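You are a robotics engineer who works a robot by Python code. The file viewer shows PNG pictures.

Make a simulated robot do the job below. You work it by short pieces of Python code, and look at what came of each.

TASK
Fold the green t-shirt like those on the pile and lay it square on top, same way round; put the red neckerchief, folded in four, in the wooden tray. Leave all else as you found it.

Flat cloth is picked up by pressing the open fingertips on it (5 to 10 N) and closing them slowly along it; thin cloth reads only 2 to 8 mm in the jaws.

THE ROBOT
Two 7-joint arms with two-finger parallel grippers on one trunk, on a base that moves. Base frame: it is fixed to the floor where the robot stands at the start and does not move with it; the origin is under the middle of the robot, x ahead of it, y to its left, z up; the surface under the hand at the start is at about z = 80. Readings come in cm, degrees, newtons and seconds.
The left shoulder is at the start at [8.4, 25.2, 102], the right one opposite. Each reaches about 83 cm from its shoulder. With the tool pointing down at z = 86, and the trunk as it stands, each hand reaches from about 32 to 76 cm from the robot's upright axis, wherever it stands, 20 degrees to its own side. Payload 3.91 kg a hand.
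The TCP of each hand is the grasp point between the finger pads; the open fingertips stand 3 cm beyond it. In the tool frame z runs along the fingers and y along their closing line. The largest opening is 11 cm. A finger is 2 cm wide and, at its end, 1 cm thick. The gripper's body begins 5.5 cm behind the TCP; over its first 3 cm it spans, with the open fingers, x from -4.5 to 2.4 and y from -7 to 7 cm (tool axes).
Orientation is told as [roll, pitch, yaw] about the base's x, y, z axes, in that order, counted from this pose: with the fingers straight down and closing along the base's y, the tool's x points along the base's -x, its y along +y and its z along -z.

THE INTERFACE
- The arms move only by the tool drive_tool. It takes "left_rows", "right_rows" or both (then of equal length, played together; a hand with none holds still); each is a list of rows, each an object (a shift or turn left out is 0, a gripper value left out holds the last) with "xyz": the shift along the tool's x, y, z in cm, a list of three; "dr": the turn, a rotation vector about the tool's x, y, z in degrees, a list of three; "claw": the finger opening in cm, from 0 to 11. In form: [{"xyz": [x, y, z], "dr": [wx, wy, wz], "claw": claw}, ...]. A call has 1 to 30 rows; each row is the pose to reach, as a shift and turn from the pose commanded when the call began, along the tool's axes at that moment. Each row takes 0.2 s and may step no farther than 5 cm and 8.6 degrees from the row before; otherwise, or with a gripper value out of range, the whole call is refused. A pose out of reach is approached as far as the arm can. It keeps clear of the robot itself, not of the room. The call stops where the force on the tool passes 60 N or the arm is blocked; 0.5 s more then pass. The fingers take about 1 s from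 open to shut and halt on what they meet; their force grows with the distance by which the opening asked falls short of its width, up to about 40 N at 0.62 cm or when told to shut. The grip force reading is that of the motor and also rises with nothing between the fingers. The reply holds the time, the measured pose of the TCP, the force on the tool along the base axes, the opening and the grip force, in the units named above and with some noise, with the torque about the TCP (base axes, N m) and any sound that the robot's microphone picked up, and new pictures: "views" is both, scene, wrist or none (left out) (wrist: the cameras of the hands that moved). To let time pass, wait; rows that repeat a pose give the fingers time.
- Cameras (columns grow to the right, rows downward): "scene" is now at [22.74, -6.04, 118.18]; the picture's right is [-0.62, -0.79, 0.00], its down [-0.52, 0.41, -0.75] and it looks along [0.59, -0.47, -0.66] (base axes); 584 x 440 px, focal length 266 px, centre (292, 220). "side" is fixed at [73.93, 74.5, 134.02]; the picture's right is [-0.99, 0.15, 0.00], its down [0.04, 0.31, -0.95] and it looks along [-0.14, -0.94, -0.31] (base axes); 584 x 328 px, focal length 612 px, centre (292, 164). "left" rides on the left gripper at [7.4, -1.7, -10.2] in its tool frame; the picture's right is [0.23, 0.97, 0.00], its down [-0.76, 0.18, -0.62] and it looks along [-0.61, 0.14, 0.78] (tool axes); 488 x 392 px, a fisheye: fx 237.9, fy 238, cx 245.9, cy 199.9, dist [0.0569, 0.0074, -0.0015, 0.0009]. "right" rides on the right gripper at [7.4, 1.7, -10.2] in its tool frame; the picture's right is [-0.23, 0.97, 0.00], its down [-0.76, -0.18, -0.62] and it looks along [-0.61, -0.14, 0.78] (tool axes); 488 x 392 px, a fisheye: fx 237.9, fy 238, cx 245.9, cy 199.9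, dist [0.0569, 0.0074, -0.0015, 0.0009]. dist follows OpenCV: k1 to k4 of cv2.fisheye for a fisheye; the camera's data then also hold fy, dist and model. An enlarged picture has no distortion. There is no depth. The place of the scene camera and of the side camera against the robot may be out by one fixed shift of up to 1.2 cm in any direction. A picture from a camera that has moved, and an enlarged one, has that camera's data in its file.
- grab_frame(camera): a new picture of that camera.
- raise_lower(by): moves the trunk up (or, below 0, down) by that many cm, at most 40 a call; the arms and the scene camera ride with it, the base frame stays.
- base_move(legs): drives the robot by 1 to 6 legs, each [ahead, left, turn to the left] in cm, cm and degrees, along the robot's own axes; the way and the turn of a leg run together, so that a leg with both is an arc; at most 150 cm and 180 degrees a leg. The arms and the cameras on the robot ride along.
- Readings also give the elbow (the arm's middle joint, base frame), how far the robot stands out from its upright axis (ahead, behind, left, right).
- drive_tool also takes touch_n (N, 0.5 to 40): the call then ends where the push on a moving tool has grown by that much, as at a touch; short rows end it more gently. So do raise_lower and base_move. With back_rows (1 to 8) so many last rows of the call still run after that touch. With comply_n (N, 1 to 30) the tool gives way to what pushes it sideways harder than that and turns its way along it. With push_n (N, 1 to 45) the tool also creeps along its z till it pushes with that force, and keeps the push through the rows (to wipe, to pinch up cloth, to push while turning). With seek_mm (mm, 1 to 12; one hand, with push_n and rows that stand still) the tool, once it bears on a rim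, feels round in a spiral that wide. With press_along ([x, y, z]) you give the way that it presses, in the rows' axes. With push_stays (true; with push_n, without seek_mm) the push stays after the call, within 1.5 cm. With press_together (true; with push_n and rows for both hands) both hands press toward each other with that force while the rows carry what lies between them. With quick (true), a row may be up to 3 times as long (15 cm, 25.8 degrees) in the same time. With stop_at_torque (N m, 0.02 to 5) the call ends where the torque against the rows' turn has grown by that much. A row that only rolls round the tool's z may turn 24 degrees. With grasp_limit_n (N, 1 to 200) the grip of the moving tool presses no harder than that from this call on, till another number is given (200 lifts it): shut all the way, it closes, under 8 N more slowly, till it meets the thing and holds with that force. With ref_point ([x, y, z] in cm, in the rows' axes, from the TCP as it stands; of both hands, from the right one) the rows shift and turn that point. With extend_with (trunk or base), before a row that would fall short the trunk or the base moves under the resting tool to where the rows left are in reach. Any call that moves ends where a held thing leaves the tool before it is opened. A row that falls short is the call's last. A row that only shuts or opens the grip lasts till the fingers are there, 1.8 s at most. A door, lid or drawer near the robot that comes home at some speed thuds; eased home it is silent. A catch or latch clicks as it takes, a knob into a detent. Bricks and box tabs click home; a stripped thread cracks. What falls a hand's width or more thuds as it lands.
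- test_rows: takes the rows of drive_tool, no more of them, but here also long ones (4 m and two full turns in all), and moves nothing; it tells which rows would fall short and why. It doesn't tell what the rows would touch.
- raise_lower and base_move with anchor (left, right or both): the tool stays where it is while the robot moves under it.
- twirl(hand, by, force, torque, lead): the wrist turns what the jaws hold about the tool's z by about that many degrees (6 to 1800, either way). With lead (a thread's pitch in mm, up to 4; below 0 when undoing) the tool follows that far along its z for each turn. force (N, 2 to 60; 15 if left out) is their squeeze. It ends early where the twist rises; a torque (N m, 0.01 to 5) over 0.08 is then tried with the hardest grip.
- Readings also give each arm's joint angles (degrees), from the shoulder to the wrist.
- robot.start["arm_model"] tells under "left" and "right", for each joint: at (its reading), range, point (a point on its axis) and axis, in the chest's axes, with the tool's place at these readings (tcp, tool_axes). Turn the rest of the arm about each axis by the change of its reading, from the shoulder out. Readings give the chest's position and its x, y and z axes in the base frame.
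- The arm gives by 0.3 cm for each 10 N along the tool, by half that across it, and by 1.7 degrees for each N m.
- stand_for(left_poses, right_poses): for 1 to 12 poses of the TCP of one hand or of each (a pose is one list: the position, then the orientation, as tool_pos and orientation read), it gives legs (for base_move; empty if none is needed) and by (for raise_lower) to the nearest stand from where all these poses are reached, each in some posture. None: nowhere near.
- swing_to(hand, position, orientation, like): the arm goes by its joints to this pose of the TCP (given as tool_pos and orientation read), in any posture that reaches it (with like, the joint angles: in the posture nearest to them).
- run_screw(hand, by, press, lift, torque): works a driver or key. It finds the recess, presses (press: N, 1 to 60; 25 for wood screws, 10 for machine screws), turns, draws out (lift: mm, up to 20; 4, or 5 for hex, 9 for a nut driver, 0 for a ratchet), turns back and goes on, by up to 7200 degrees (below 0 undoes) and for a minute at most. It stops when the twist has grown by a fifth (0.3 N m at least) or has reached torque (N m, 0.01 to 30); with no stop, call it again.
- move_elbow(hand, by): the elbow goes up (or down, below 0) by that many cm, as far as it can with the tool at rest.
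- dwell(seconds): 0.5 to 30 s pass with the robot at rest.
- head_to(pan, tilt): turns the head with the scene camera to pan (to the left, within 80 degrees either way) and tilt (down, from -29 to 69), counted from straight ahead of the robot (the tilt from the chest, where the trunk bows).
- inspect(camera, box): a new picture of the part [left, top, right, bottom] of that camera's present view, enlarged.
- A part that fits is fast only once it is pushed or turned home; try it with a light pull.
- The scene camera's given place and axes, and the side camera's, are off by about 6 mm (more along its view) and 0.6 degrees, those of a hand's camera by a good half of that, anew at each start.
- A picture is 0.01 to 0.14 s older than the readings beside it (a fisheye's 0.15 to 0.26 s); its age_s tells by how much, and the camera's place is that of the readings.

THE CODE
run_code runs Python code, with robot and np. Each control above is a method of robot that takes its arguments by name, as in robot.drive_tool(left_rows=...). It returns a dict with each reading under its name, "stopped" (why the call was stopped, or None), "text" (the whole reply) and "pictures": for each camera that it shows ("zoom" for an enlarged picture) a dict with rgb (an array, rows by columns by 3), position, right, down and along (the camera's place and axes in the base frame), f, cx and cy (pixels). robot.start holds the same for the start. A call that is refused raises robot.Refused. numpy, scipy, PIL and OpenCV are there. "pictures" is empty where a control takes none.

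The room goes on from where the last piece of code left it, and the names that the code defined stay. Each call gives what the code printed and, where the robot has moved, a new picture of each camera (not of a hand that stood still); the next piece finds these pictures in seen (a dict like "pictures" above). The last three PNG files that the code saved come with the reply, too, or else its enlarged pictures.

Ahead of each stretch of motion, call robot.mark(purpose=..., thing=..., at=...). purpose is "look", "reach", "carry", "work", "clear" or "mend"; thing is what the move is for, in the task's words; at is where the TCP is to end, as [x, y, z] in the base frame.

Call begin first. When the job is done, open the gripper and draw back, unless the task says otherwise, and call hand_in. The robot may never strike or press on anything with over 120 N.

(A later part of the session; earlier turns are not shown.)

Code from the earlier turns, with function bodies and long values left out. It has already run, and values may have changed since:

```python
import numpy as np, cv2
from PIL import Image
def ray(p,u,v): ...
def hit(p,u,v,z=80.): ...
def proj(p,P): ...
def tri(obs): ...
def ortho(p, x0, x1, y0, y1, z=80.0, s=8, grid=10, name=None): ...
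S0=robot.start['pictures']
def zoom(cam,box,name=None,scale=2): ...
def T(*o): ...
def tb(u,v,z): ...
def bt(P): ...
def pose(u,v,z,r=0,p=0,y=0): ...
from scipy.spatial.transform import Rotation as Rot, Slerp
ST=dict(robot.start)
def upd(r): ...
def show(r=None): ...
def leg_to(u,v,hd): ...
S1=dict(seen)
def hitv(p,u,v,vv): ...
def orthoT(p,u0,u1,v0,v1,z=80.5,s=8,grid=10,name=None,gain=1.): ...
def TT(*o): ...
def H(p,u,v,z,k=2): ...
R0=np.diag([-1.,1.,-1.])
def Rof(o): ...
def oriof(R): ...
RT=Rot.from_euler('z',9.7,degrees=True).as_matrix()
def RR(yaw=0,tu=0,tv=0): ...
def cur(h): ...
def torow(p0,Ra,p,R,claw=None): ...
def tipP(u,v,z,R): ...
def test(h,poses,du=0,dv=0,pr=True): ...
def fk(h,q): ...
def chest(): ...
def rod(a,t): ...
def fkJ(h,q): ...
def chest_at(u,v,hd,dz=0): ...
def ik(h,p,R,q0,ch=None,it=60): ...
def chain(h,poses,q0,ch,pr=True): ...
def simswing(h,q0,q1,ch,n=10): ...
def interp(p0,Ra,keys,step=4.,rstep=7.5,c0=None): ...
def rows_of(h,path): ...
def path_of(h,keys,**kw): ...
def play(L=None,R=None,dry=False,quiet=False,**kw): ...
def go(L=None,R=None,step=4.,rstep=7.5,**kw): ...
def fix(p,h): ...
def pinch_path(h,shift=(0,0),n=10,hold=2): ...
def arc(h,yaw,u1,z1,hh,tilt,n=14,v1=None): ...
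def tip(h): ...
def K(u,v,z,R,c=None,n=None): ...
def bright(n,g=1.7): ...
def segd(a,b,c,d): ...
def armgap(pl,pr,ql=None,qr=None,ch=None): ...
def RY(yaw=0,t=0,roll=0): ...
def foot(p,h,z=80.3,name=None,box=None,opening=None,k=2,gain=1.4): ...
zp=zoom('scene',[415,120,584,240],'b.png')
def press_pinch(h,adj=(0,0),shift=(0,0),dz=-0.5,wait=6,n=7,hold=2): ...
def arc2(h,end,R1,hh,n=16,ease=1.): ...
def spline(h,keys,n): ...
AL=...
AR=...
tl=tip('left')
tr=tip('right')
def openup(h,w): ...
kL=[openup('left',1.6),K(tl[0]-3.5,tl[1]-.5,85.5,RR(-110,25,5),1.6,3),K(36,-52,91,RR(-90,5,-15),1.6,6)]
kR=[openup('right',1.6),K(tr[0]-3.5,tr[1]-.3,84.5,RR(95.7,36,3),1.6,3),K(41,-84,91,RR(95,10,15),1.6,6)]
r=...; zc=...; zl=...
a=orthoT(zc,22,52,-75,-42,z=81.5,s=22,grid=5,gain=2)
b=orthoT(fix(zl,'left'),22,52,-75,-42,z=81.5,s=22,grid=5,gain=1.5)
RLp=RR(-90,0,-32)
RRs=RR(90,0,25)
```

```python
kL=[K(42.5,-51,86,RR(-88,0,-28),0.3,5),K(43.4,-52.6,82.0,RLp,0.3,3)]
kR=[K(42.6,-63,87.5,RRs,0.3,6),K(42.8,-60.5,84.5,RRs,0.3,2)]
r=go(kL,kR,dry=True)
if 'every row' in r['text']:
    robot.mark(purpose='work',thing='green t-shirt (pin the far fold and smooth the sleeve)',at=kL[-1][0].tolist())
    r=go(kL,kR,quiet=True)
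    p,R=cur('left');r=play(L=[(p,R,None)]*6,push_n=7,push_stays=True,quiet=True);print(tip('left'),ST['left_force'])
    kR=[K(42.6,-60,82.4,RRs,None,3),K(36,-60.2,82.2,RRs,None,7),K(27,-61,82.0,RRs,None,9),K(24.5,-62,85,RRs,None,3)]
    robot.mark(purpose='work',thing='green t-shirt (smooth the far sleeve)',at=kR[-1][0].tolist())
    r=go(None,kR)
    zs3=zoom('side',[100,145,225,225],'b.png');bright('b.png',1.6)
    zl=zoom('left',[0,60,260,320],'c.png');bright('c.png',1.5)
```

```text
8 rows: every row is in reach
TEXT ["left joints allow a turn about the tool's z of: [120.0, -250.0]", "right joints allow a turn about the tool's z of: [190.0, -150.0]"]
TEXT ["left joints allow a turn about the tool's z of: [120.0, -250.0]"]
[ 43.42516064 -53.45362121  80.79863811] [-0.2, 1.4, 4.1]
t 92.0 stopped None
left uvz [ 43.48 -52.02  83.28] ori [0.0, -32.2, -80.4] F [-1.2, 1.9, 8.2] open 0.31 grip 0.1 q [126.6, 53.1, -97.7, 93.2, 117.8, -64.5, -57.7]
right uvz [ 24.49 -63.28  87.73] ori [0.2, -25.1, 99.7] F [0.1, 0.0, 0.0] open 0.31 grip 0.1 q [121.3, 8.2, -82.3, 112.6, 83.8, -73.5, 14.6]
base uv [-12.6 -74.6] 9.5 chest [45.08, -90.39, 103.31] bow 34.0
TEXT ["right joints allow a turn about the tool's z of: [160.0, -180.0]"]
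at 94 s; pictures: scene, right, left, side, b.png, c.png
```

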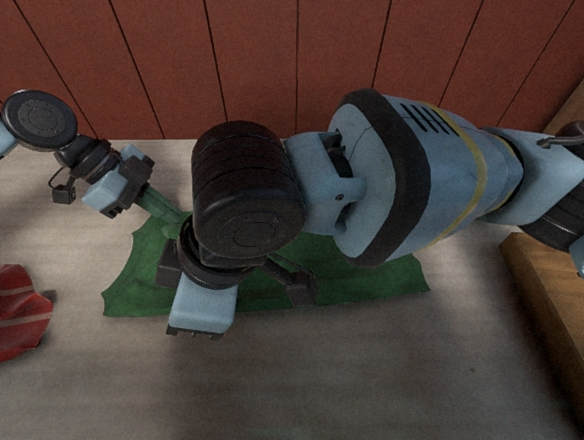

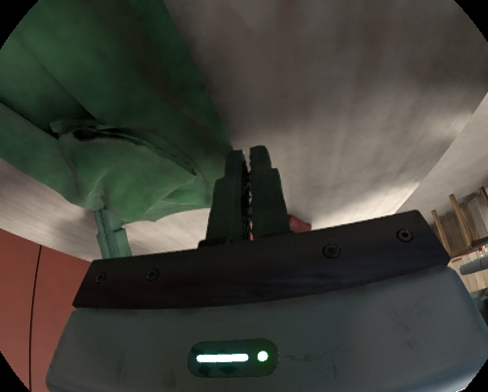

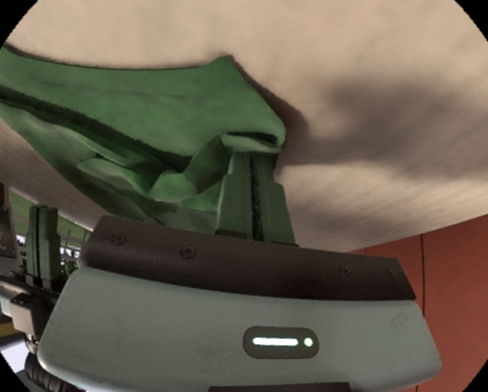

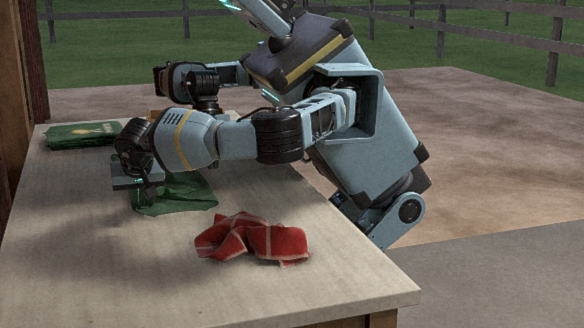

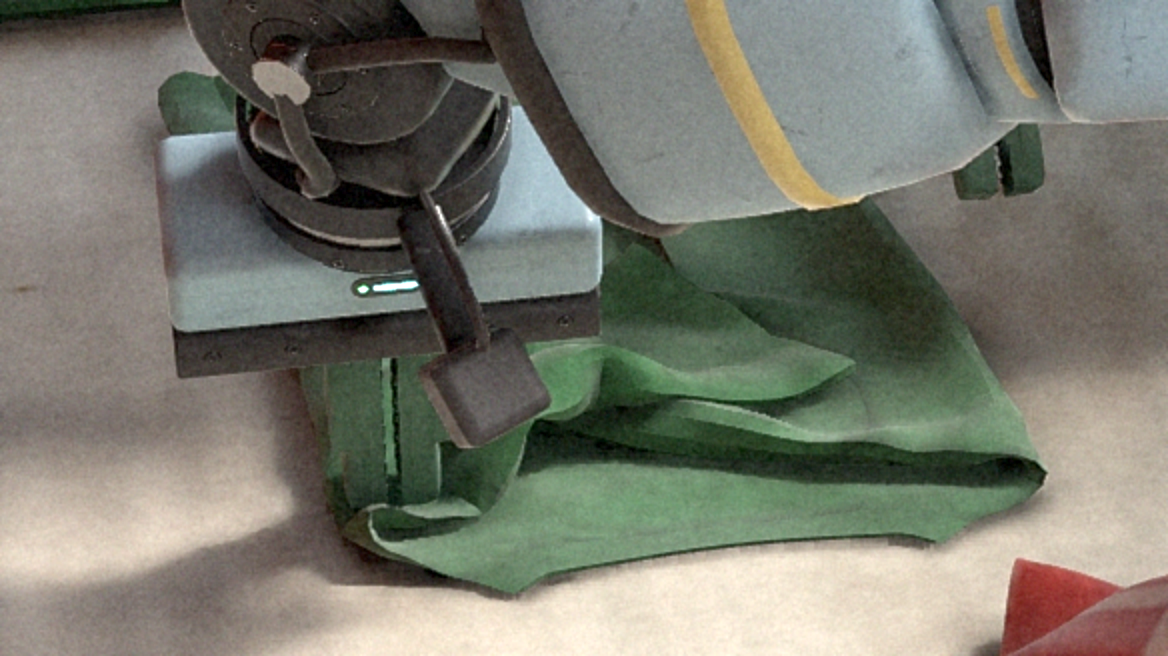

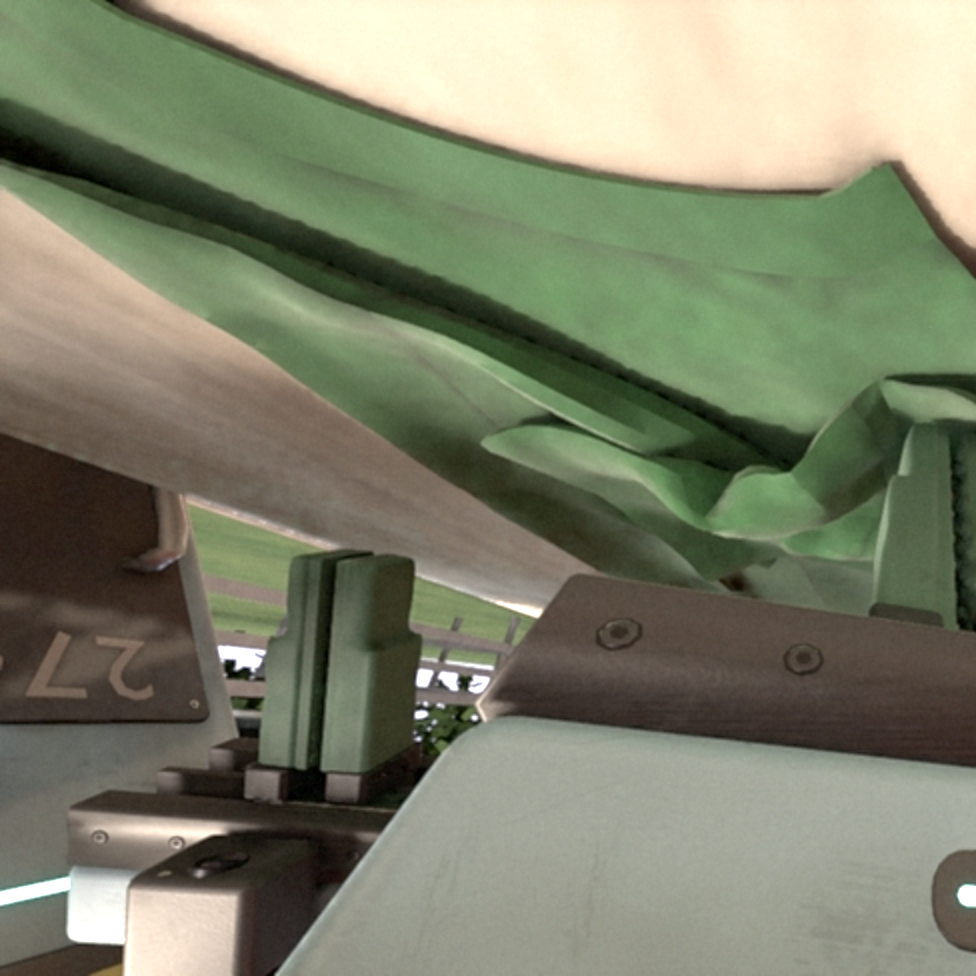

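```python
def RH(yaw,lean,tv):
    "lean: fingers toward +u; tv: fingers toward +v (about u)"
    return RT@Rot.from_euler('x',tv,degrees=True).as_matrix()@Rot.from_euler('y',-lean,degrees=True).as_matrix()@Rot.from_euler('z',yaw,degrees=True).as_matrix()@R0
print(RT.T@RH(0,15,30)[:,2])
qL0=[130,25,-95,80,95,-85,-140];qR0=[128,-10,-92,85,80,-88,90]
for bv in(-74.6,-66):
    print(bv);armgap(K(42.5,-49.5,80.3,RH(-180,0,0)),K(27.6,-49.7,80.6,RH(0,15,0)),qL0,qR0,chest_at(-12.6,bv,9.5))
for bv in(-66,-74.6,-93):
    print('mid',bv);armgap(K(44,-62,92,RH(-180,0,10)),K(29,-62,92,RH(0,15,10)),qL0,qR0,chest_at(-12.6,bv,9.5));armgap(K(44.5,-71,101,RH(-180,0,15)),K(29.4,-71,101,RH(0,15,15)),qL0,qR0,chest_at(-12.6,bv,9.5))
for bv in(-88,-93,-98):
    print('end',bv);armgap(K(46.3,-89.5,83,RH(-180,5,45)),K(31,-91,83,RH(0,15,45)),qL0,qR0,chest_at(-12.6,bv,9.5))
kL=[K(43.4,-52,84,RR(-95,0,-28),0.3,2),K(43,-50,87,RH(-180,0,0),2.8,12)]
kR=[K(25,-61,86,RR(80,3,22),0.3,2),K(27.6,-50,87,RH(0,15,0),2.8,12)]
r=go(kL,kR,dry=True)
print('table far right',H(zp,1002,136,80.),'front right',[bt(hit(S1['right'],15,112,80.)).round(1),bt(hit(S0['side'],235,110,81.3)).round(1)])
```

```text
[ 0.25881905  0.48296291 -0.8365163 ]
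-74.6
err 0.0 8.4 [ 131.   46.  -98.   98.   94.  -86. -129.] [124. -21. -90.  70.  74. -92.  99.] fore-fore 13.8 foreL-handR 13.8 handL-foreR 15.3 hand-hand 15.3
-66
err 0.0 0.0 [ 131.   35.  -98.   95.   95.  -85. -120.] [129. -14. -94.  91.  79. -89. 106.] fore-fore 17.0 foreL-handR 16.9 handL-foreR 20.3 hand-hand 15.7
mid -66
err 0.0 0.0 [ 147.    6. -105.   71.  111.  -95. -119.] [140.  14. -84. 116.  90. -86. 105.] fore-fore 17.2 foreL-handR 16.6 handL-foreR 20.5 hand-hand 15.8
err 1.0 0.0 [ 151.  -21. -107.   27.  114. -112. -135.] [144.  31. -73. 120. 102. -90.  95.] fore-fore 15.3 foreL-handR 12.9 handL-foreR 21.3 hand-hand 15.9
mid -74.6
err 0.0 0.0 [ 148.   20. -105.   82.  108.  -95. -121.] [140.  -1. -85. 102.  89. -85. 105.] fore-fore 16.6 foreL-handR 16.1 handL-foreR 20.5 hand-hand 15.8
err 0.0 0.0 [ 157.   -2. -111.   56.  120. -104. -128.] [144.  16. -74. 111.  98. -90. 100.] fore-fore 15.5 foreL-handR 14.2 handL-foreR 20.7 hand-hand 15.9
mid -93
err 0.0 12.7 [ 149.   44. -107.   90.  100.  -98. -137.] [146. -21. -90.  59.  96. -80.  94.] fore-fore 14.3 foreL-handR 12.5 handL-foreR 15.1 hand-hand 14.5
err 0.0 0.0 [ 159.   26. -109.   78.  110. -105. -134.] [150. -15. -80.  77.  97. -85.  97.] fore-fore 14.1 foreL-handR 12.8 handL-foreR 20.8 hand-hand 15.9
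end -88
err 7.2 0.0 [ 125.  -21. -107.   29.   74. -113. -132.] [104.  48. -77. 134.  66. -52.  93.] fore-fore 21.3 foreL-handR 16.6 handL-foreR 24.1 hand-hand 15.9
end -93
err 0.0 0.0 [ 135.  -19. -122.   46.   95. -108. -125.] [104.  38. -77. 131.  60. -57. 100.] fore-fore 16.0 foreL-handR 14.1 handL-foreR 19.1 hand-hand 15.7
end -98
err 0.0 0.0 [ 140.  -11. -126.   60.   99. -103. -121.] [105.  28. -78. 126.  56. -60. 104.] fore-fore 16.5 foreL-handR 15.1 handL-foreR 19.1 hand-hand 15.7
14 rows: right hand would fall short: row 9, 10, 11, 12, 13, 14 (row 9: the arm would meet the robot's body; short by 0.4 cm and 3.0 degrees; no clear posture reaches the last pose from here; it does with the base 0.0 cm ahead and 10.0 to the left; it does with the tool turned by [29.0, 5.0, 8.0] degrees about the base axes; with extend_with the robot looks for a place from which the rows are in reach)
table far right [  74.6 -144.9   80. ] front right [array([   0.5, -144.3,   80. ]), array([-1.000e-01, -1.419e+02,  8.130e+01])]
at 96 s; pictures: scene, side
```

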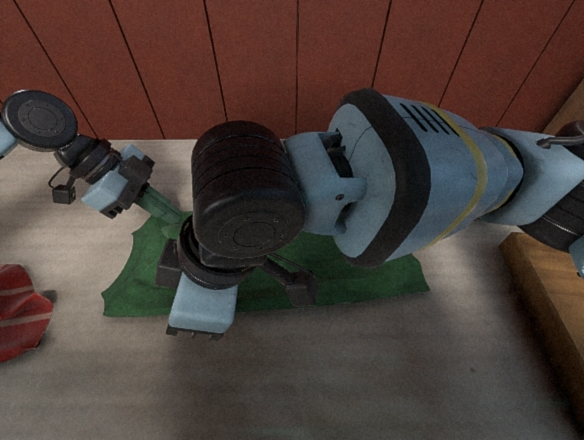

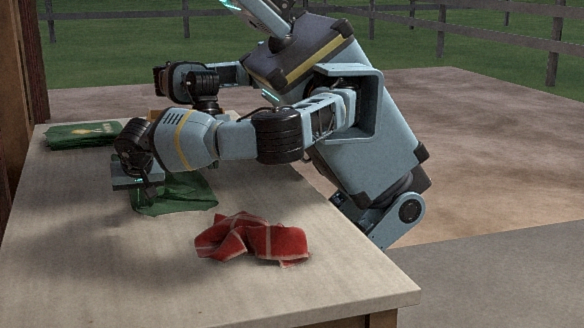

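```python
for hd in(-15,-22):
  for bu,b0,b1 in((-15,-60,-88),):
    print('heading',hd)
    c0=chest_at(bu,b0,9.7+hd);c1=chest_at(bu,b1,9.7+hd);d=b1-b0
    armgap(K(42.5,-49.5,80.3,RH(-180,0,0)),K(27.6,-49.7,80.6,RH(0,12,0)),qL0,qR0,c0)
    armgap(K(43.2,-58,88,RH(-180,0,5)),K(28.4,-58,88,RH(0,12,5)),qL0,qR0,c0)
    armgap(K(44.5,-68,99,RH(-180,5,15)),K(29.4,-68,99,RH(0,17,15)),qL0,qR0,c0)
    armgap(K(44.5,-68,99,RH(-180,5,15)),K(29.4,-68,99,RH(0,17,15)),qL0,qR0,c1)
    armgap(K(46.3,-89.5,83,RH(-180,5,45)),K(31,-91,83,RH(0,17,45)),qL0,qR0,c1)
    c2=chest_at(bu,-78,9.7+hd);print('one stand')
    armgap(K(46.3,-89.5,83,RH(-180,12,40)),K(31,-91,83,RH(0,24,40)),qL0,qR0,c2)
```

```text
heading -15
err 0.0 0.0 [ 131.   48.  -98.  103.   93.  -86. -111.] [126. -20. -91.  84.  79. -89.  89.] fore-fore 17.6 foreL-handR 17.4 handL-foreR 19.5 hand-hand 15.5
err 0.0 0.0 [ 143.   30. -103.   90.  104.  -91. -108.] [137.  -3. -89.  99.  91. -83.  88.] fore-fore 17.8 foreL-handR 17.5 handL-foreR 19.4 hand-hand 15.4
err 0.0 0.0 [ 155.    2. -112.   58.  115. -102. -117.] [139.  19. -75. 109.  96. -86.  81.] fore-fore 17.0 foreL-handR 15.8 handL-foreR 19.7 hand-hand 15.7
err 0.0 6.4 [ 160.   48. -108.   96.  101. -107. -123.] [159. -21. -90.  66. 110. -71.  83.] fore-fore 16.6 foreL-handR 14.2 handL-foreR 17.6 hand-hand 15.7
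err 0.0 0.0 [ 139.   -7. -130.   54.  104. -106. -118.] [105.  26. -76. 116.  72. -54.  80.] fore-fore 17.7 foreL-handR 16.0 handL-foreR 19.9 hand-hand 15.8
one stand
err 0.6 0.0 [ 128.  -21. -113.   27.   82. -110. -126.] [107.  42. -78. 124.  71. -53.  76.] fore-fore 17.3 foreL-handR 14.1 handL-foreR 20.2 hand-hand 15.5
heading -22
err 0.0 6.7 [ 131.   60.  -98.  110.   92.  -87. -108.] [124. -21. -90.  78.  78. -88.  84.] fore-fore 16.8 foreL-handR 16.7 handL-foreR 16.9 hand-hand 15.5
err 0.0 0.0 [ 144.   42. -103.   98.  103.  -93. -103.] [137. -11. -88.  92.  92. -82.  82.] fore-fore 18.3 foreL-handR 18.0 handL-foreR 19.4 hand-hand 15.4
err 0.0 0.0 [ 156.   14. -111.   70.  113. -102. -110.] [139.  10. -75. 102.  96. -85.  75.] fore-fore 18.0 foreL-handR 16.9 handL-foreR 19.7 hand-hand 15.7
err 0.0 13.0 [ 163.   60. -108.  103.  100. -112. -120.] [163. -21. -90.  62. 115. -68.  77.] fore-fore 19.3 foreL-handR 15.0 handL-foreR 19.3 hand-hand 15.6
err 0.0 0.0 [ 142.    5. -131.   68.  105. -105. -110.] [105.  17. -76. 109.  75. -55.  73.] fore-fore 18.7 foreL-handR 17.2 handL-foreR 19.9 hand-hand 15.8
one stand
err 0.0 0.0 [ 138.   -8. -127.   50.  102. -104. -113.] [107.  31. -77. 116.  74. -54.  71.] fore-fore 18.4 foreL-handR 16.1 handL-foreR 19.7 hand-hand 15.4
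at 96 s; pictures: none, as the robot has not moved
```

```python
def pre(k,u,v,hd):
    "pose to take now so that after driving to (u,v,hd) the tool is at k"
    b=ST['robot x, y, heading'];Rz=Rot.from_euler('z',b[2]-hd,degrees=True).as_matrix()
    return (Rz@(k[0]-tb(u,v,0))+np.array([b[0],b[1],0]),Rz@k[1])+tuple(k[2:])
B=(-15,-59,9.7-14)
kL=[K(43.4,-52,84,RR(-95,0,-28),0.3,2),pre(K(42.8,-50,88,RH(-180,0,0),2.8,12),*B)]
kR=[K(25,-61,86,RR(80,3,22),0.3,2),pre(K(27.8,-51,88,RH(0,12,0),2.8,12),*B)]
r=go(kL,kR,dry=True)
if 'every row' in r['text']:
    robot.mark(purpose='reach',thing='green t-shirt (both shoulders)',at=tb(42.8,-50,91).tolist())
    r=go(kL,kR,quiet=True)
    r=upd(robot.base_move(legs=[leg_to(*B)]));show()
    zs3=zoom('side',[100,145,225,225],'b.png');bright('b.png',1.6)
    gl=robot.grab_frame(camera='left')['pictures']['left'];gr=robot.grab_frame(camera='right')['pictures']['right']
    Image.fromarray(np.vstack([orthoT(fix(gl,'left'),20,55,-100,-38,z=80.4,s=15,grid=5,gain=1.4),orthoT(fix(gr,'right'),20,55,-100,-38,z=80.6,s=15,grid=5,gain=1.6)])).save('c.png')
```

```text
14 rows: right hand would fall short: row 13, 14 (row 13: the arm would meet the robot's body; short by 0.4 cm and 5.0 degrees; the last pose is in reach with the trunk moved by 5.0 cm; with extend_with the robot looks for a place from which the rows are in reach)
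at 96 s; pictures: scene, side
```

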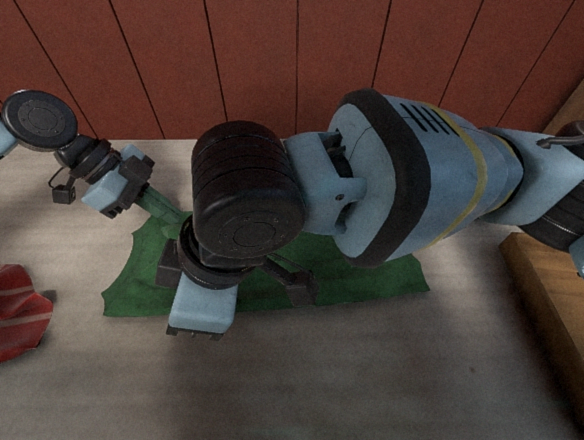

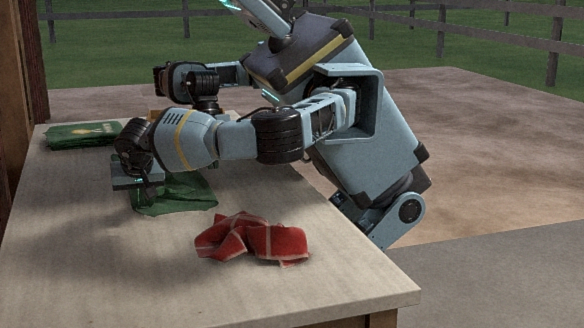

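```python
B=(-15,-52,9.7-14)
kL=[K(43.4,-52,84,RR(-95,0,-28),0.3,2),pre(K(42.8,-50,88,RH(-180,0,0),2.8,12),*B)]
kR=[K(25,-62,86,RR(80,3,22),0.3,2),pre(K(27.8,-51,88,RH(0,12,0),2.8,12),*B)]
r=go(kL+[pre(K(42.8,-49.5,80.3,RH(-180,0,0),2.8,3),*B)],kR+[pre(K(27.6,-49.5,80.5,RH(0,12,0),2.8,3),*B)],dry=True)
if 'every row' in r['text']:
    robot.mark(purpose='reach',thing='green t-shirt (both shoulders)',at=tb(42.8,-50,91).tolist())
    r=go(kL,kR,quiet=True)
    r=upd(robot.base_move(legs=[leg_to(*B)]));show()
    zs3=zoom('side',[100,145,225,225],'b.png');bright('b.png',1.6)
    gl=robot.grab_frame(camera='left')['pictures']['left'];gr=robot.grab_frame(camera='right')['pictures']['right']
    Image.fromarray(np.vstack([orthoT(fix(gl,'left'),20,55,-100,-38,z=80.4,s=15,grid=5,gain=1.4),orthoT(fix(gr,'right'),20,55,-100,-38,z=80.6,s=15,grid=5,gain=1.6)])).save('c.png')
```

```text
17 rows: every row is in reach
TEXT ["left joints allow a turn about the tool's z of: [60.0, -300.0]", "right joints allow a turn about the tool's z of: [80.0, -260.0]"]
t 101.9 stopped None
left uvz [ 42.65 -50.08  90.65] ori [0.1, 0.0, -170.0] F [0.0, 0.0, -0.1] open 2.88 grip 0.1 q [138.3, 32.4, -97.8, 92.2, 101.8, -89.2, -107.3]
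right uvz [ 27.11 -51.19  90.94] ori [0.1, -12.1, 10.1] F [0.0, -0.5, -0.2] open 2.88 grip 0.1 q [131.4, -3.1, -84.4, 99.6, 85.8, -93.7, 88.6]
base uv [-15.6 -52.5] -3.9 chest [38.85, -70.52, 103.73] bow 34.2
at 102 s; pictures: scene, right, left, side, b.png, c.png
```

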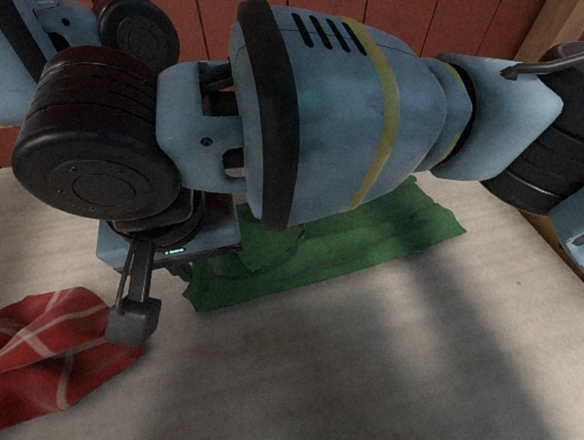

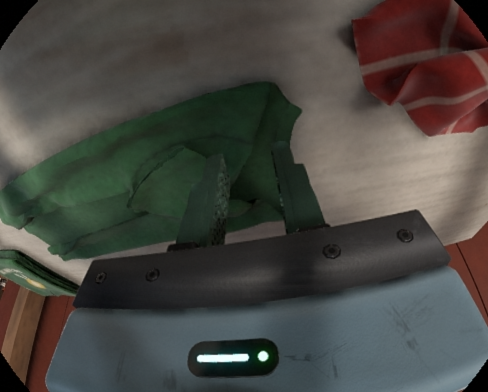

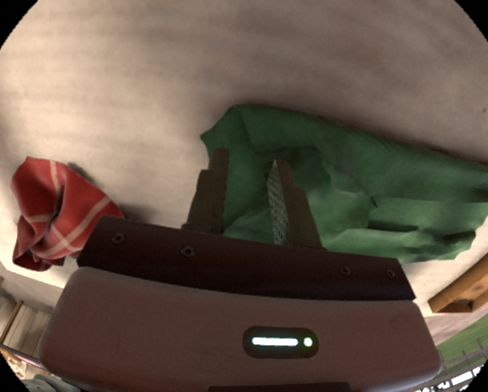

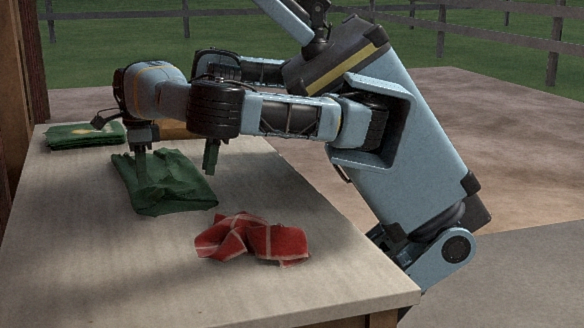

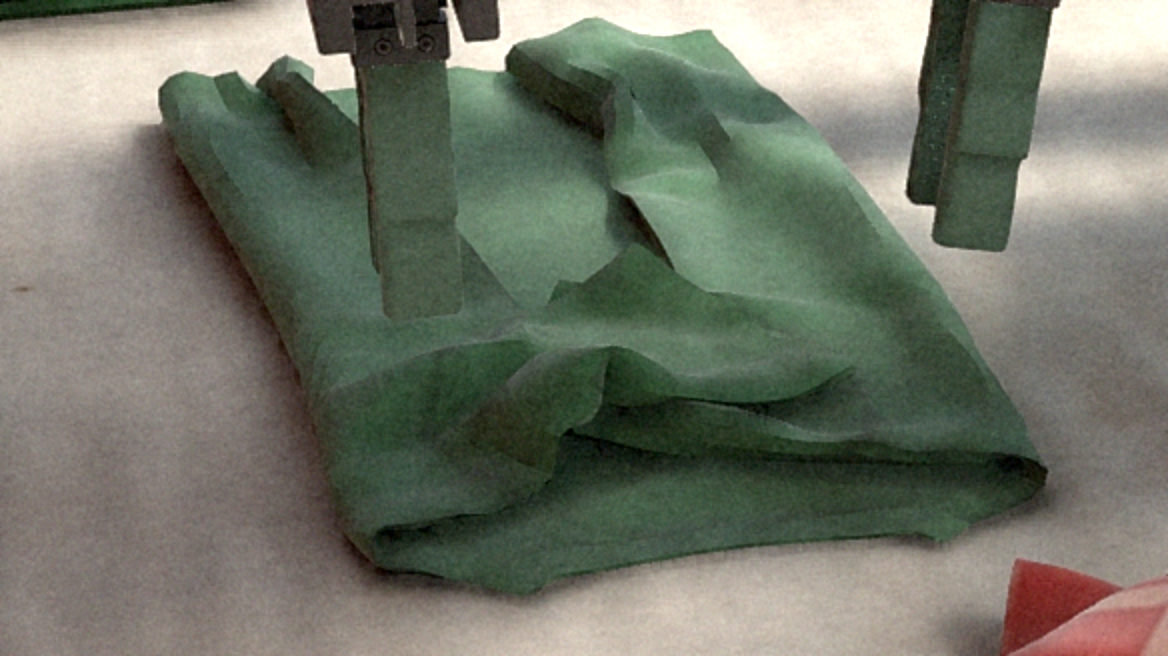

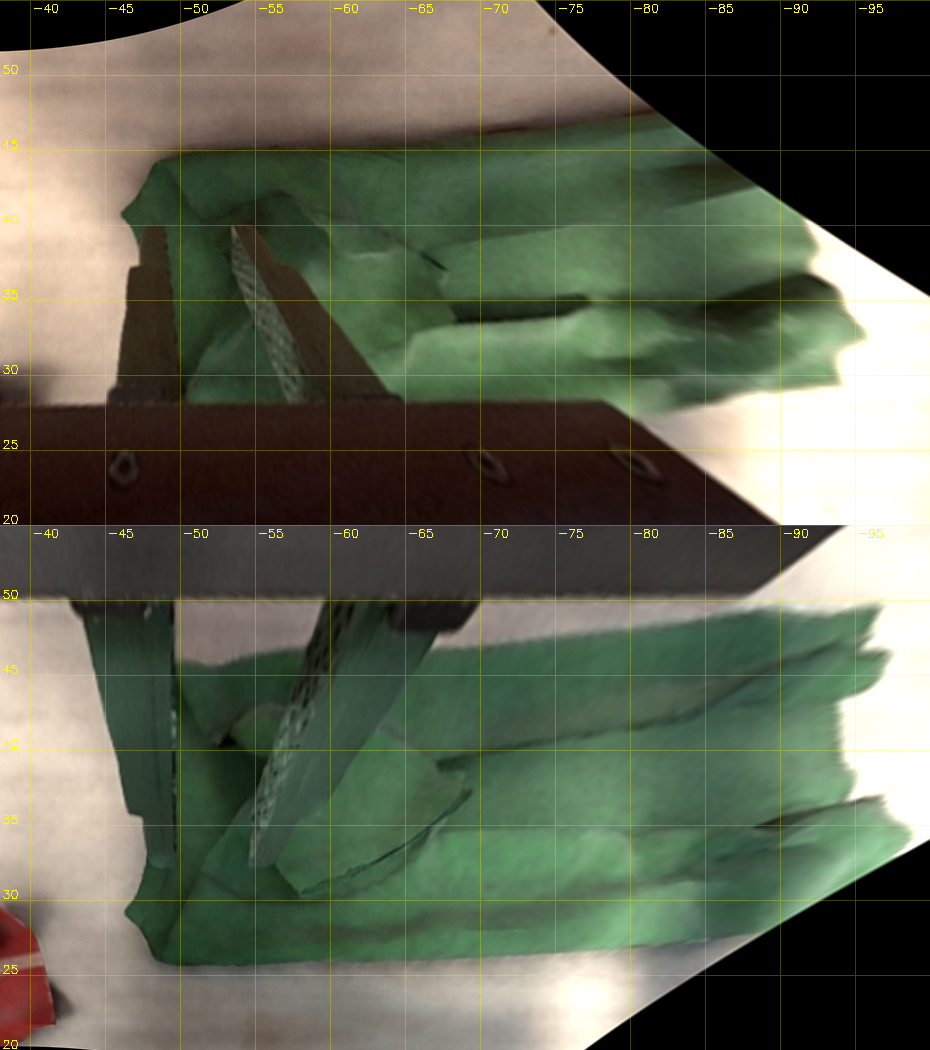

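```python
kL=[K(42.9,-50.0,81.6,RH(-180,0,-2),2.8,4)];kR=[K(27.2,-50.0,81.9,RH(0,12,-2),2.8,4)]
r=go(kL,kR,dry=True)
if 'every row' in r['text']:
    robot.mark(purpose='reach',thing='green t-shirt (both shoulders)',at=kL[0][0].tolist())
    r=go(kL,kR)
    zl=zoom('left',[170,80,330,240]);zr=zoom('right',[165,80,325,240])
    foot(fix(zl,'left'),'left',name='a.png',z=80.2,gain=2);foot(fix(zr,'right'),'right',name='b.png',z=80.5,gain=2)
```

```text
4 rows: every row is in reach
t 103.2 stopped None
left uvz [ 42.88 -49.79  84.63] ori [1.8, 0.1, -170.1] F [0.0, -0.2, 0.1] open 2.88 grip 0.0 q [131.9, 33.9, -98.9, 93.8, 96.4, -83.2, -107.1]
right uvz [ 26.53 -49.85  84.83] ori [-2.2, -12.1, 10.1] F [-0.2, 0.0, 0.1] open 2.88 grip 0.1 q [126.5, -6.3, -90.5, 98.9, 80.0, -91.4, 91.5]
base uv [-15.6 -52.4] -3.9 chest [38.86, -70.42, 103.73] bow 34.2
TEXT ["left joints allow a turn about the tool's z of: [60.0, -280.0]", "right joints allow a turn about the tool's z of: [90.0, -260.0]"]
at 103 s; pictures: scene, right, left, side, a.png, b.png
```

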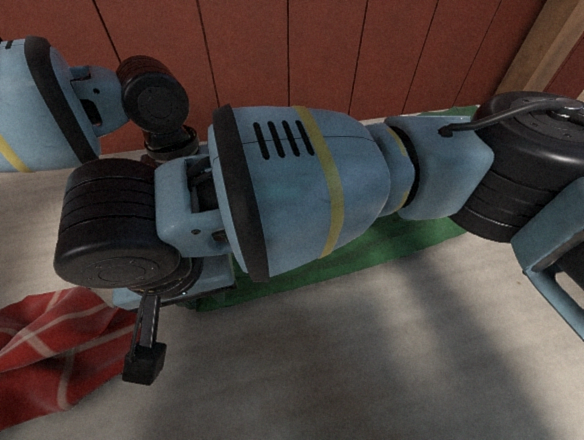

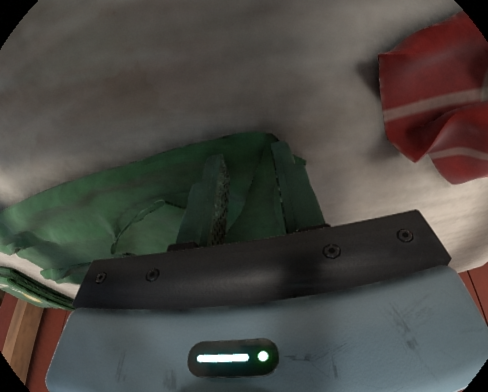

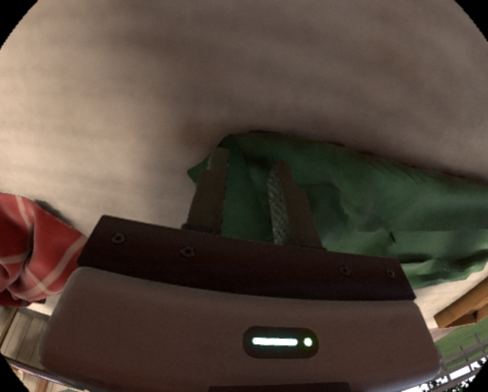

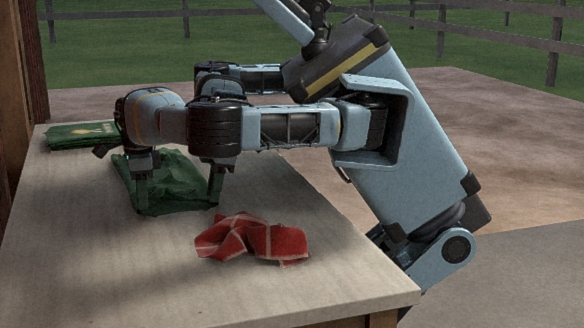

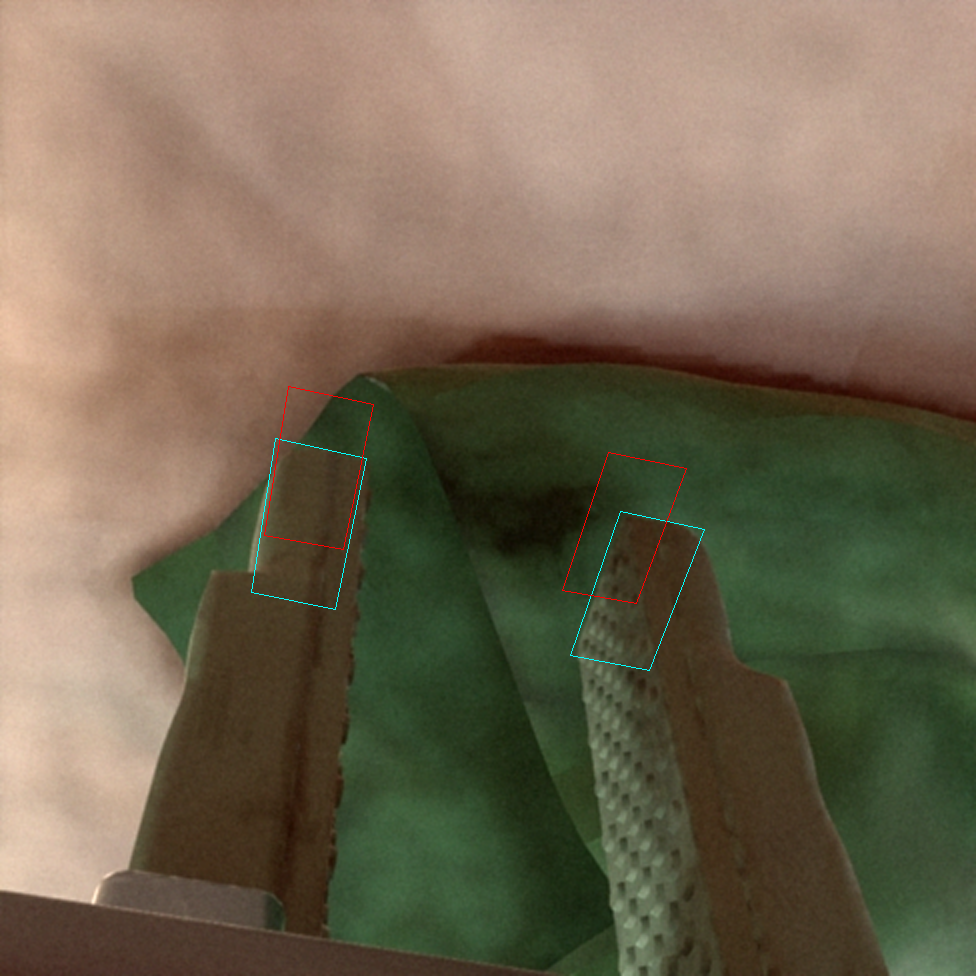

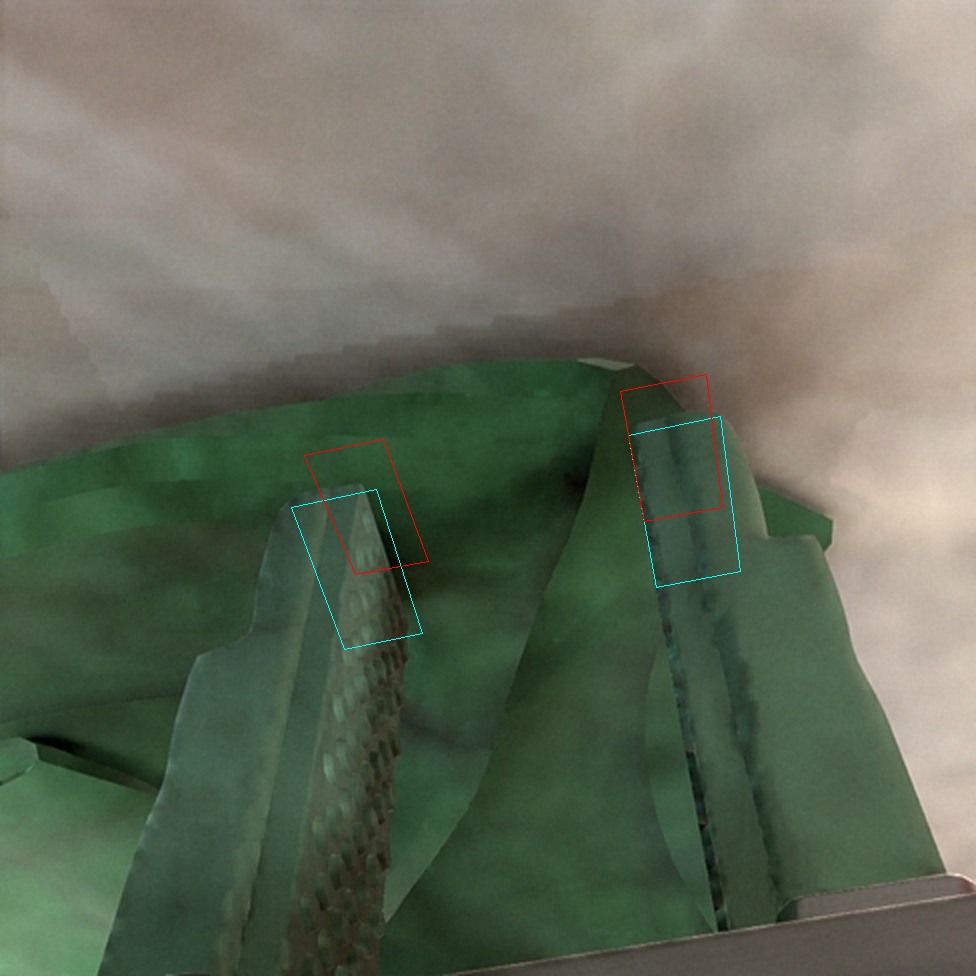

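```python
robot.mark(purpose='work',thing='green t-shirt (pinch both shoulders)',at=tb(42.8,-51,83.2).tolist())
r=play(press_pinch('left',(-0.1,-0.1),(0,-1.1),dz=-.7),press_pinch('right',(0.25,-0.15),(0,-1.1),dz=-.7),push_n=8)
zl=zoom('left',[170,80,330,240],'a.png');zr=zoom('right',[165,80,325,240],'b.png');bright('a.png',2);bright('b.png',2)
zs3=zoom('side',[110,160,235,230],'c.png');bright('c.png',1.8)
print(tip('left'),tip('right'))
```

```text
t 106.3 stopped None
left uvz [ 42.76 -50.99  83.26] ori [2.2, 0.4, -170.5] F [-0.1, 2.3, 7.8] open 0.25 grip 10.6 q [130.0, 32.3, -98.7, 93.0, 94.9, -81.9, -106.6]
right uvz [ 26.97 -50.97  83.67] ori [-1.9, -12.0, 9.9] F [-0.5, 2.1, 8.7] open 0.31 grip 39.7 q [125.1, -4.2, -91.4, 99.9, 78.6, -90.4, 90.7]
base uv [-15.6 -52.4] -3.9 chest [38.8, -70.4, 103.73] bow 34.2
TEXT ["left joints allow a turn about the tool's z of: [60.0, -280.0]", "right joints allow a turn about the tool's z of: [90.0, -260.0]"]
[ 42.77996756 -51.10877828  80.2622843 ] [ 27.59096192 -51.0697089   80.73717051]
at 106 s; pictures: scene, right, left, side, a.png, b.png, c.png
```

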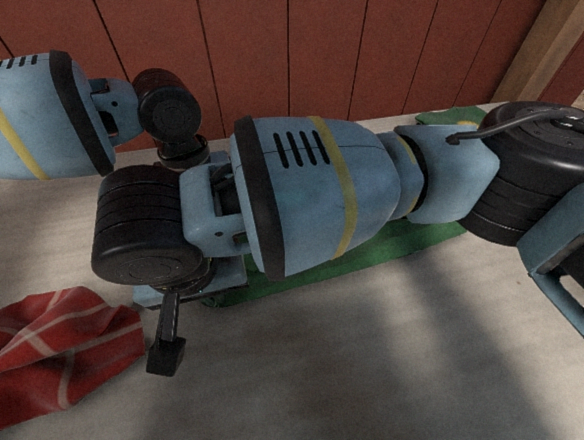

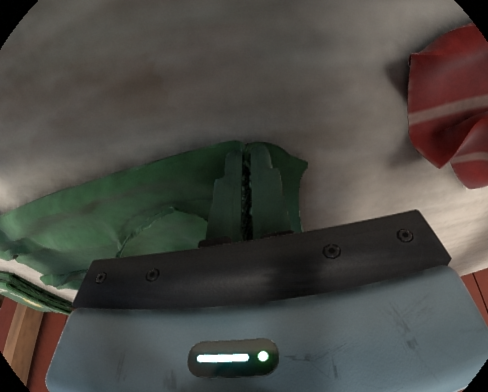

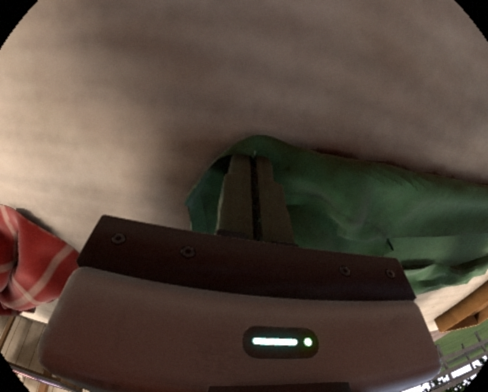

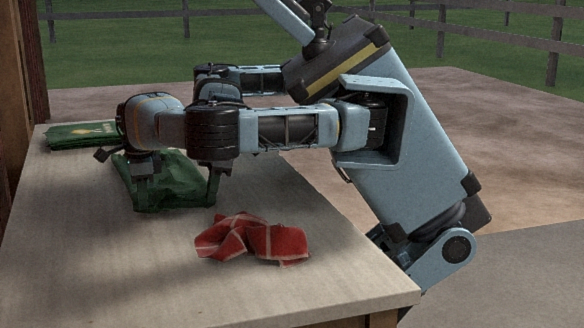

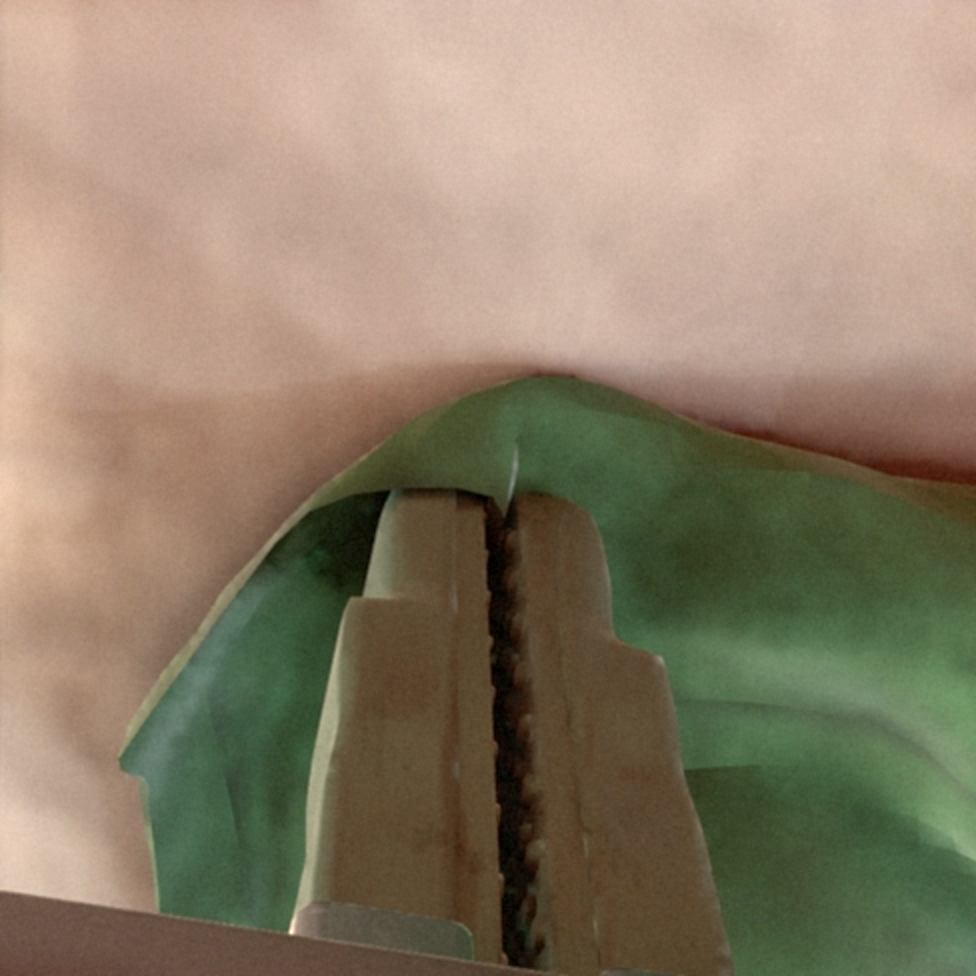

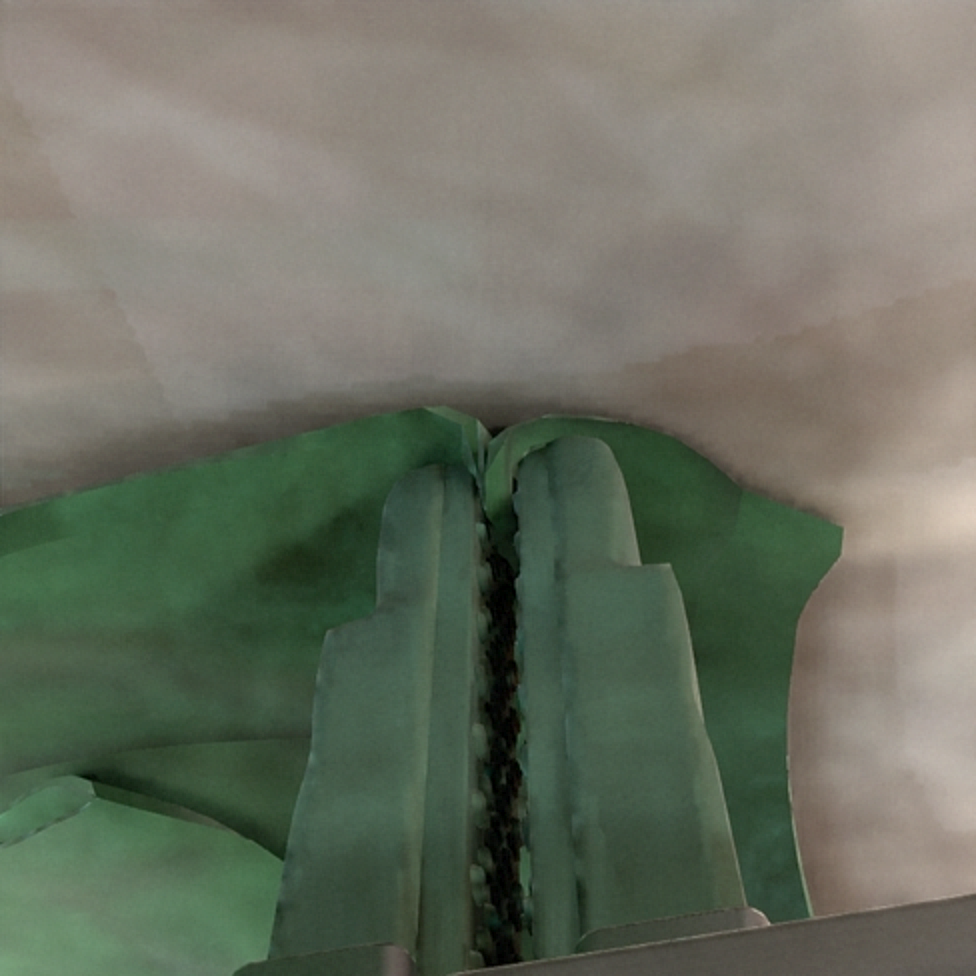

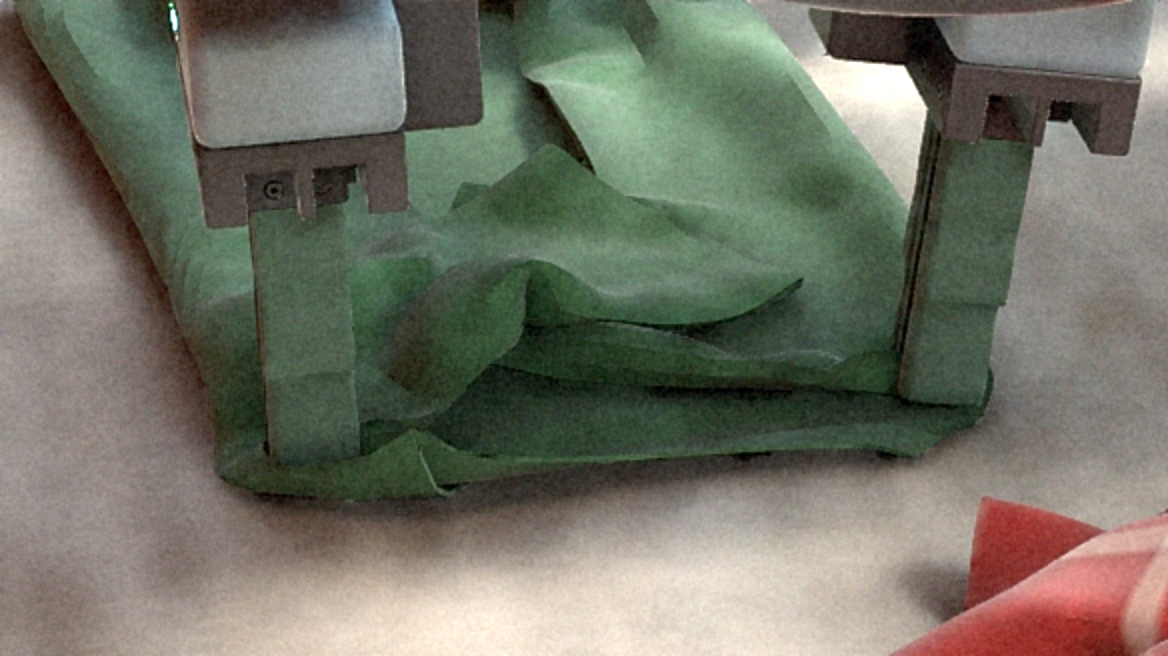

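```python
kL=[K(42.9,-51.6,82.5,RH(-180,0,0),None,2),K(43.0,-54.5,86,RH(-180,0,3),None,3)];kR=[K(27.6,-51.6,82.9,RH(0,12,0),None,2),K(27.7,-54.5,86.3,RH(0,12,3),None,3)]
robot.mark(purpose='work',thing='green t-shirt (fold collar end over to the hem)',at=kL[-1][0].tolist())
r=go(kL,kR)
zl=zoom('left',[150,70,350,270],'a.png');zr=zoom('right',[145,70,345,270],'b.png');bright('a.png',2);bright('b.png',2)
zs3=zoom('side',[110,150,235,225],'c.png');bright('c.png',1.8)
```

```text
t 107.8 stopped None
left uvz [ 43.03 -54.7   88.55] ori [-3.0, -0.5, -169.9] F [-0.3, 0.0, -0.2] open 0.25 grip 10.8 q [134.3, 23.1, -96.3, 83.9, 99.0, -91.7, -105.9]
right uvz [ 27.12 -54.7   88.91] ori [2.7, -11.7, 9.3] F [0.0, -0.1, -0.2] open 0.31 grip 40.1 q [127.5, 4.4, -84.4, 106.3, 83.0, -91.7, 88.2]
base uv [-15.6 -52.4] -3.9 chest [38.86, -70.41, 103.74] bow 34.2
TEXT ["left joints allow a turn about the tool's z of: [60.0, -290.0]", "right joints allow a turn about the tool's z of: [90.0, -260.0]"]
at 108 s; pictures: scene, right, left, side, a.png, b.png, c.png
```

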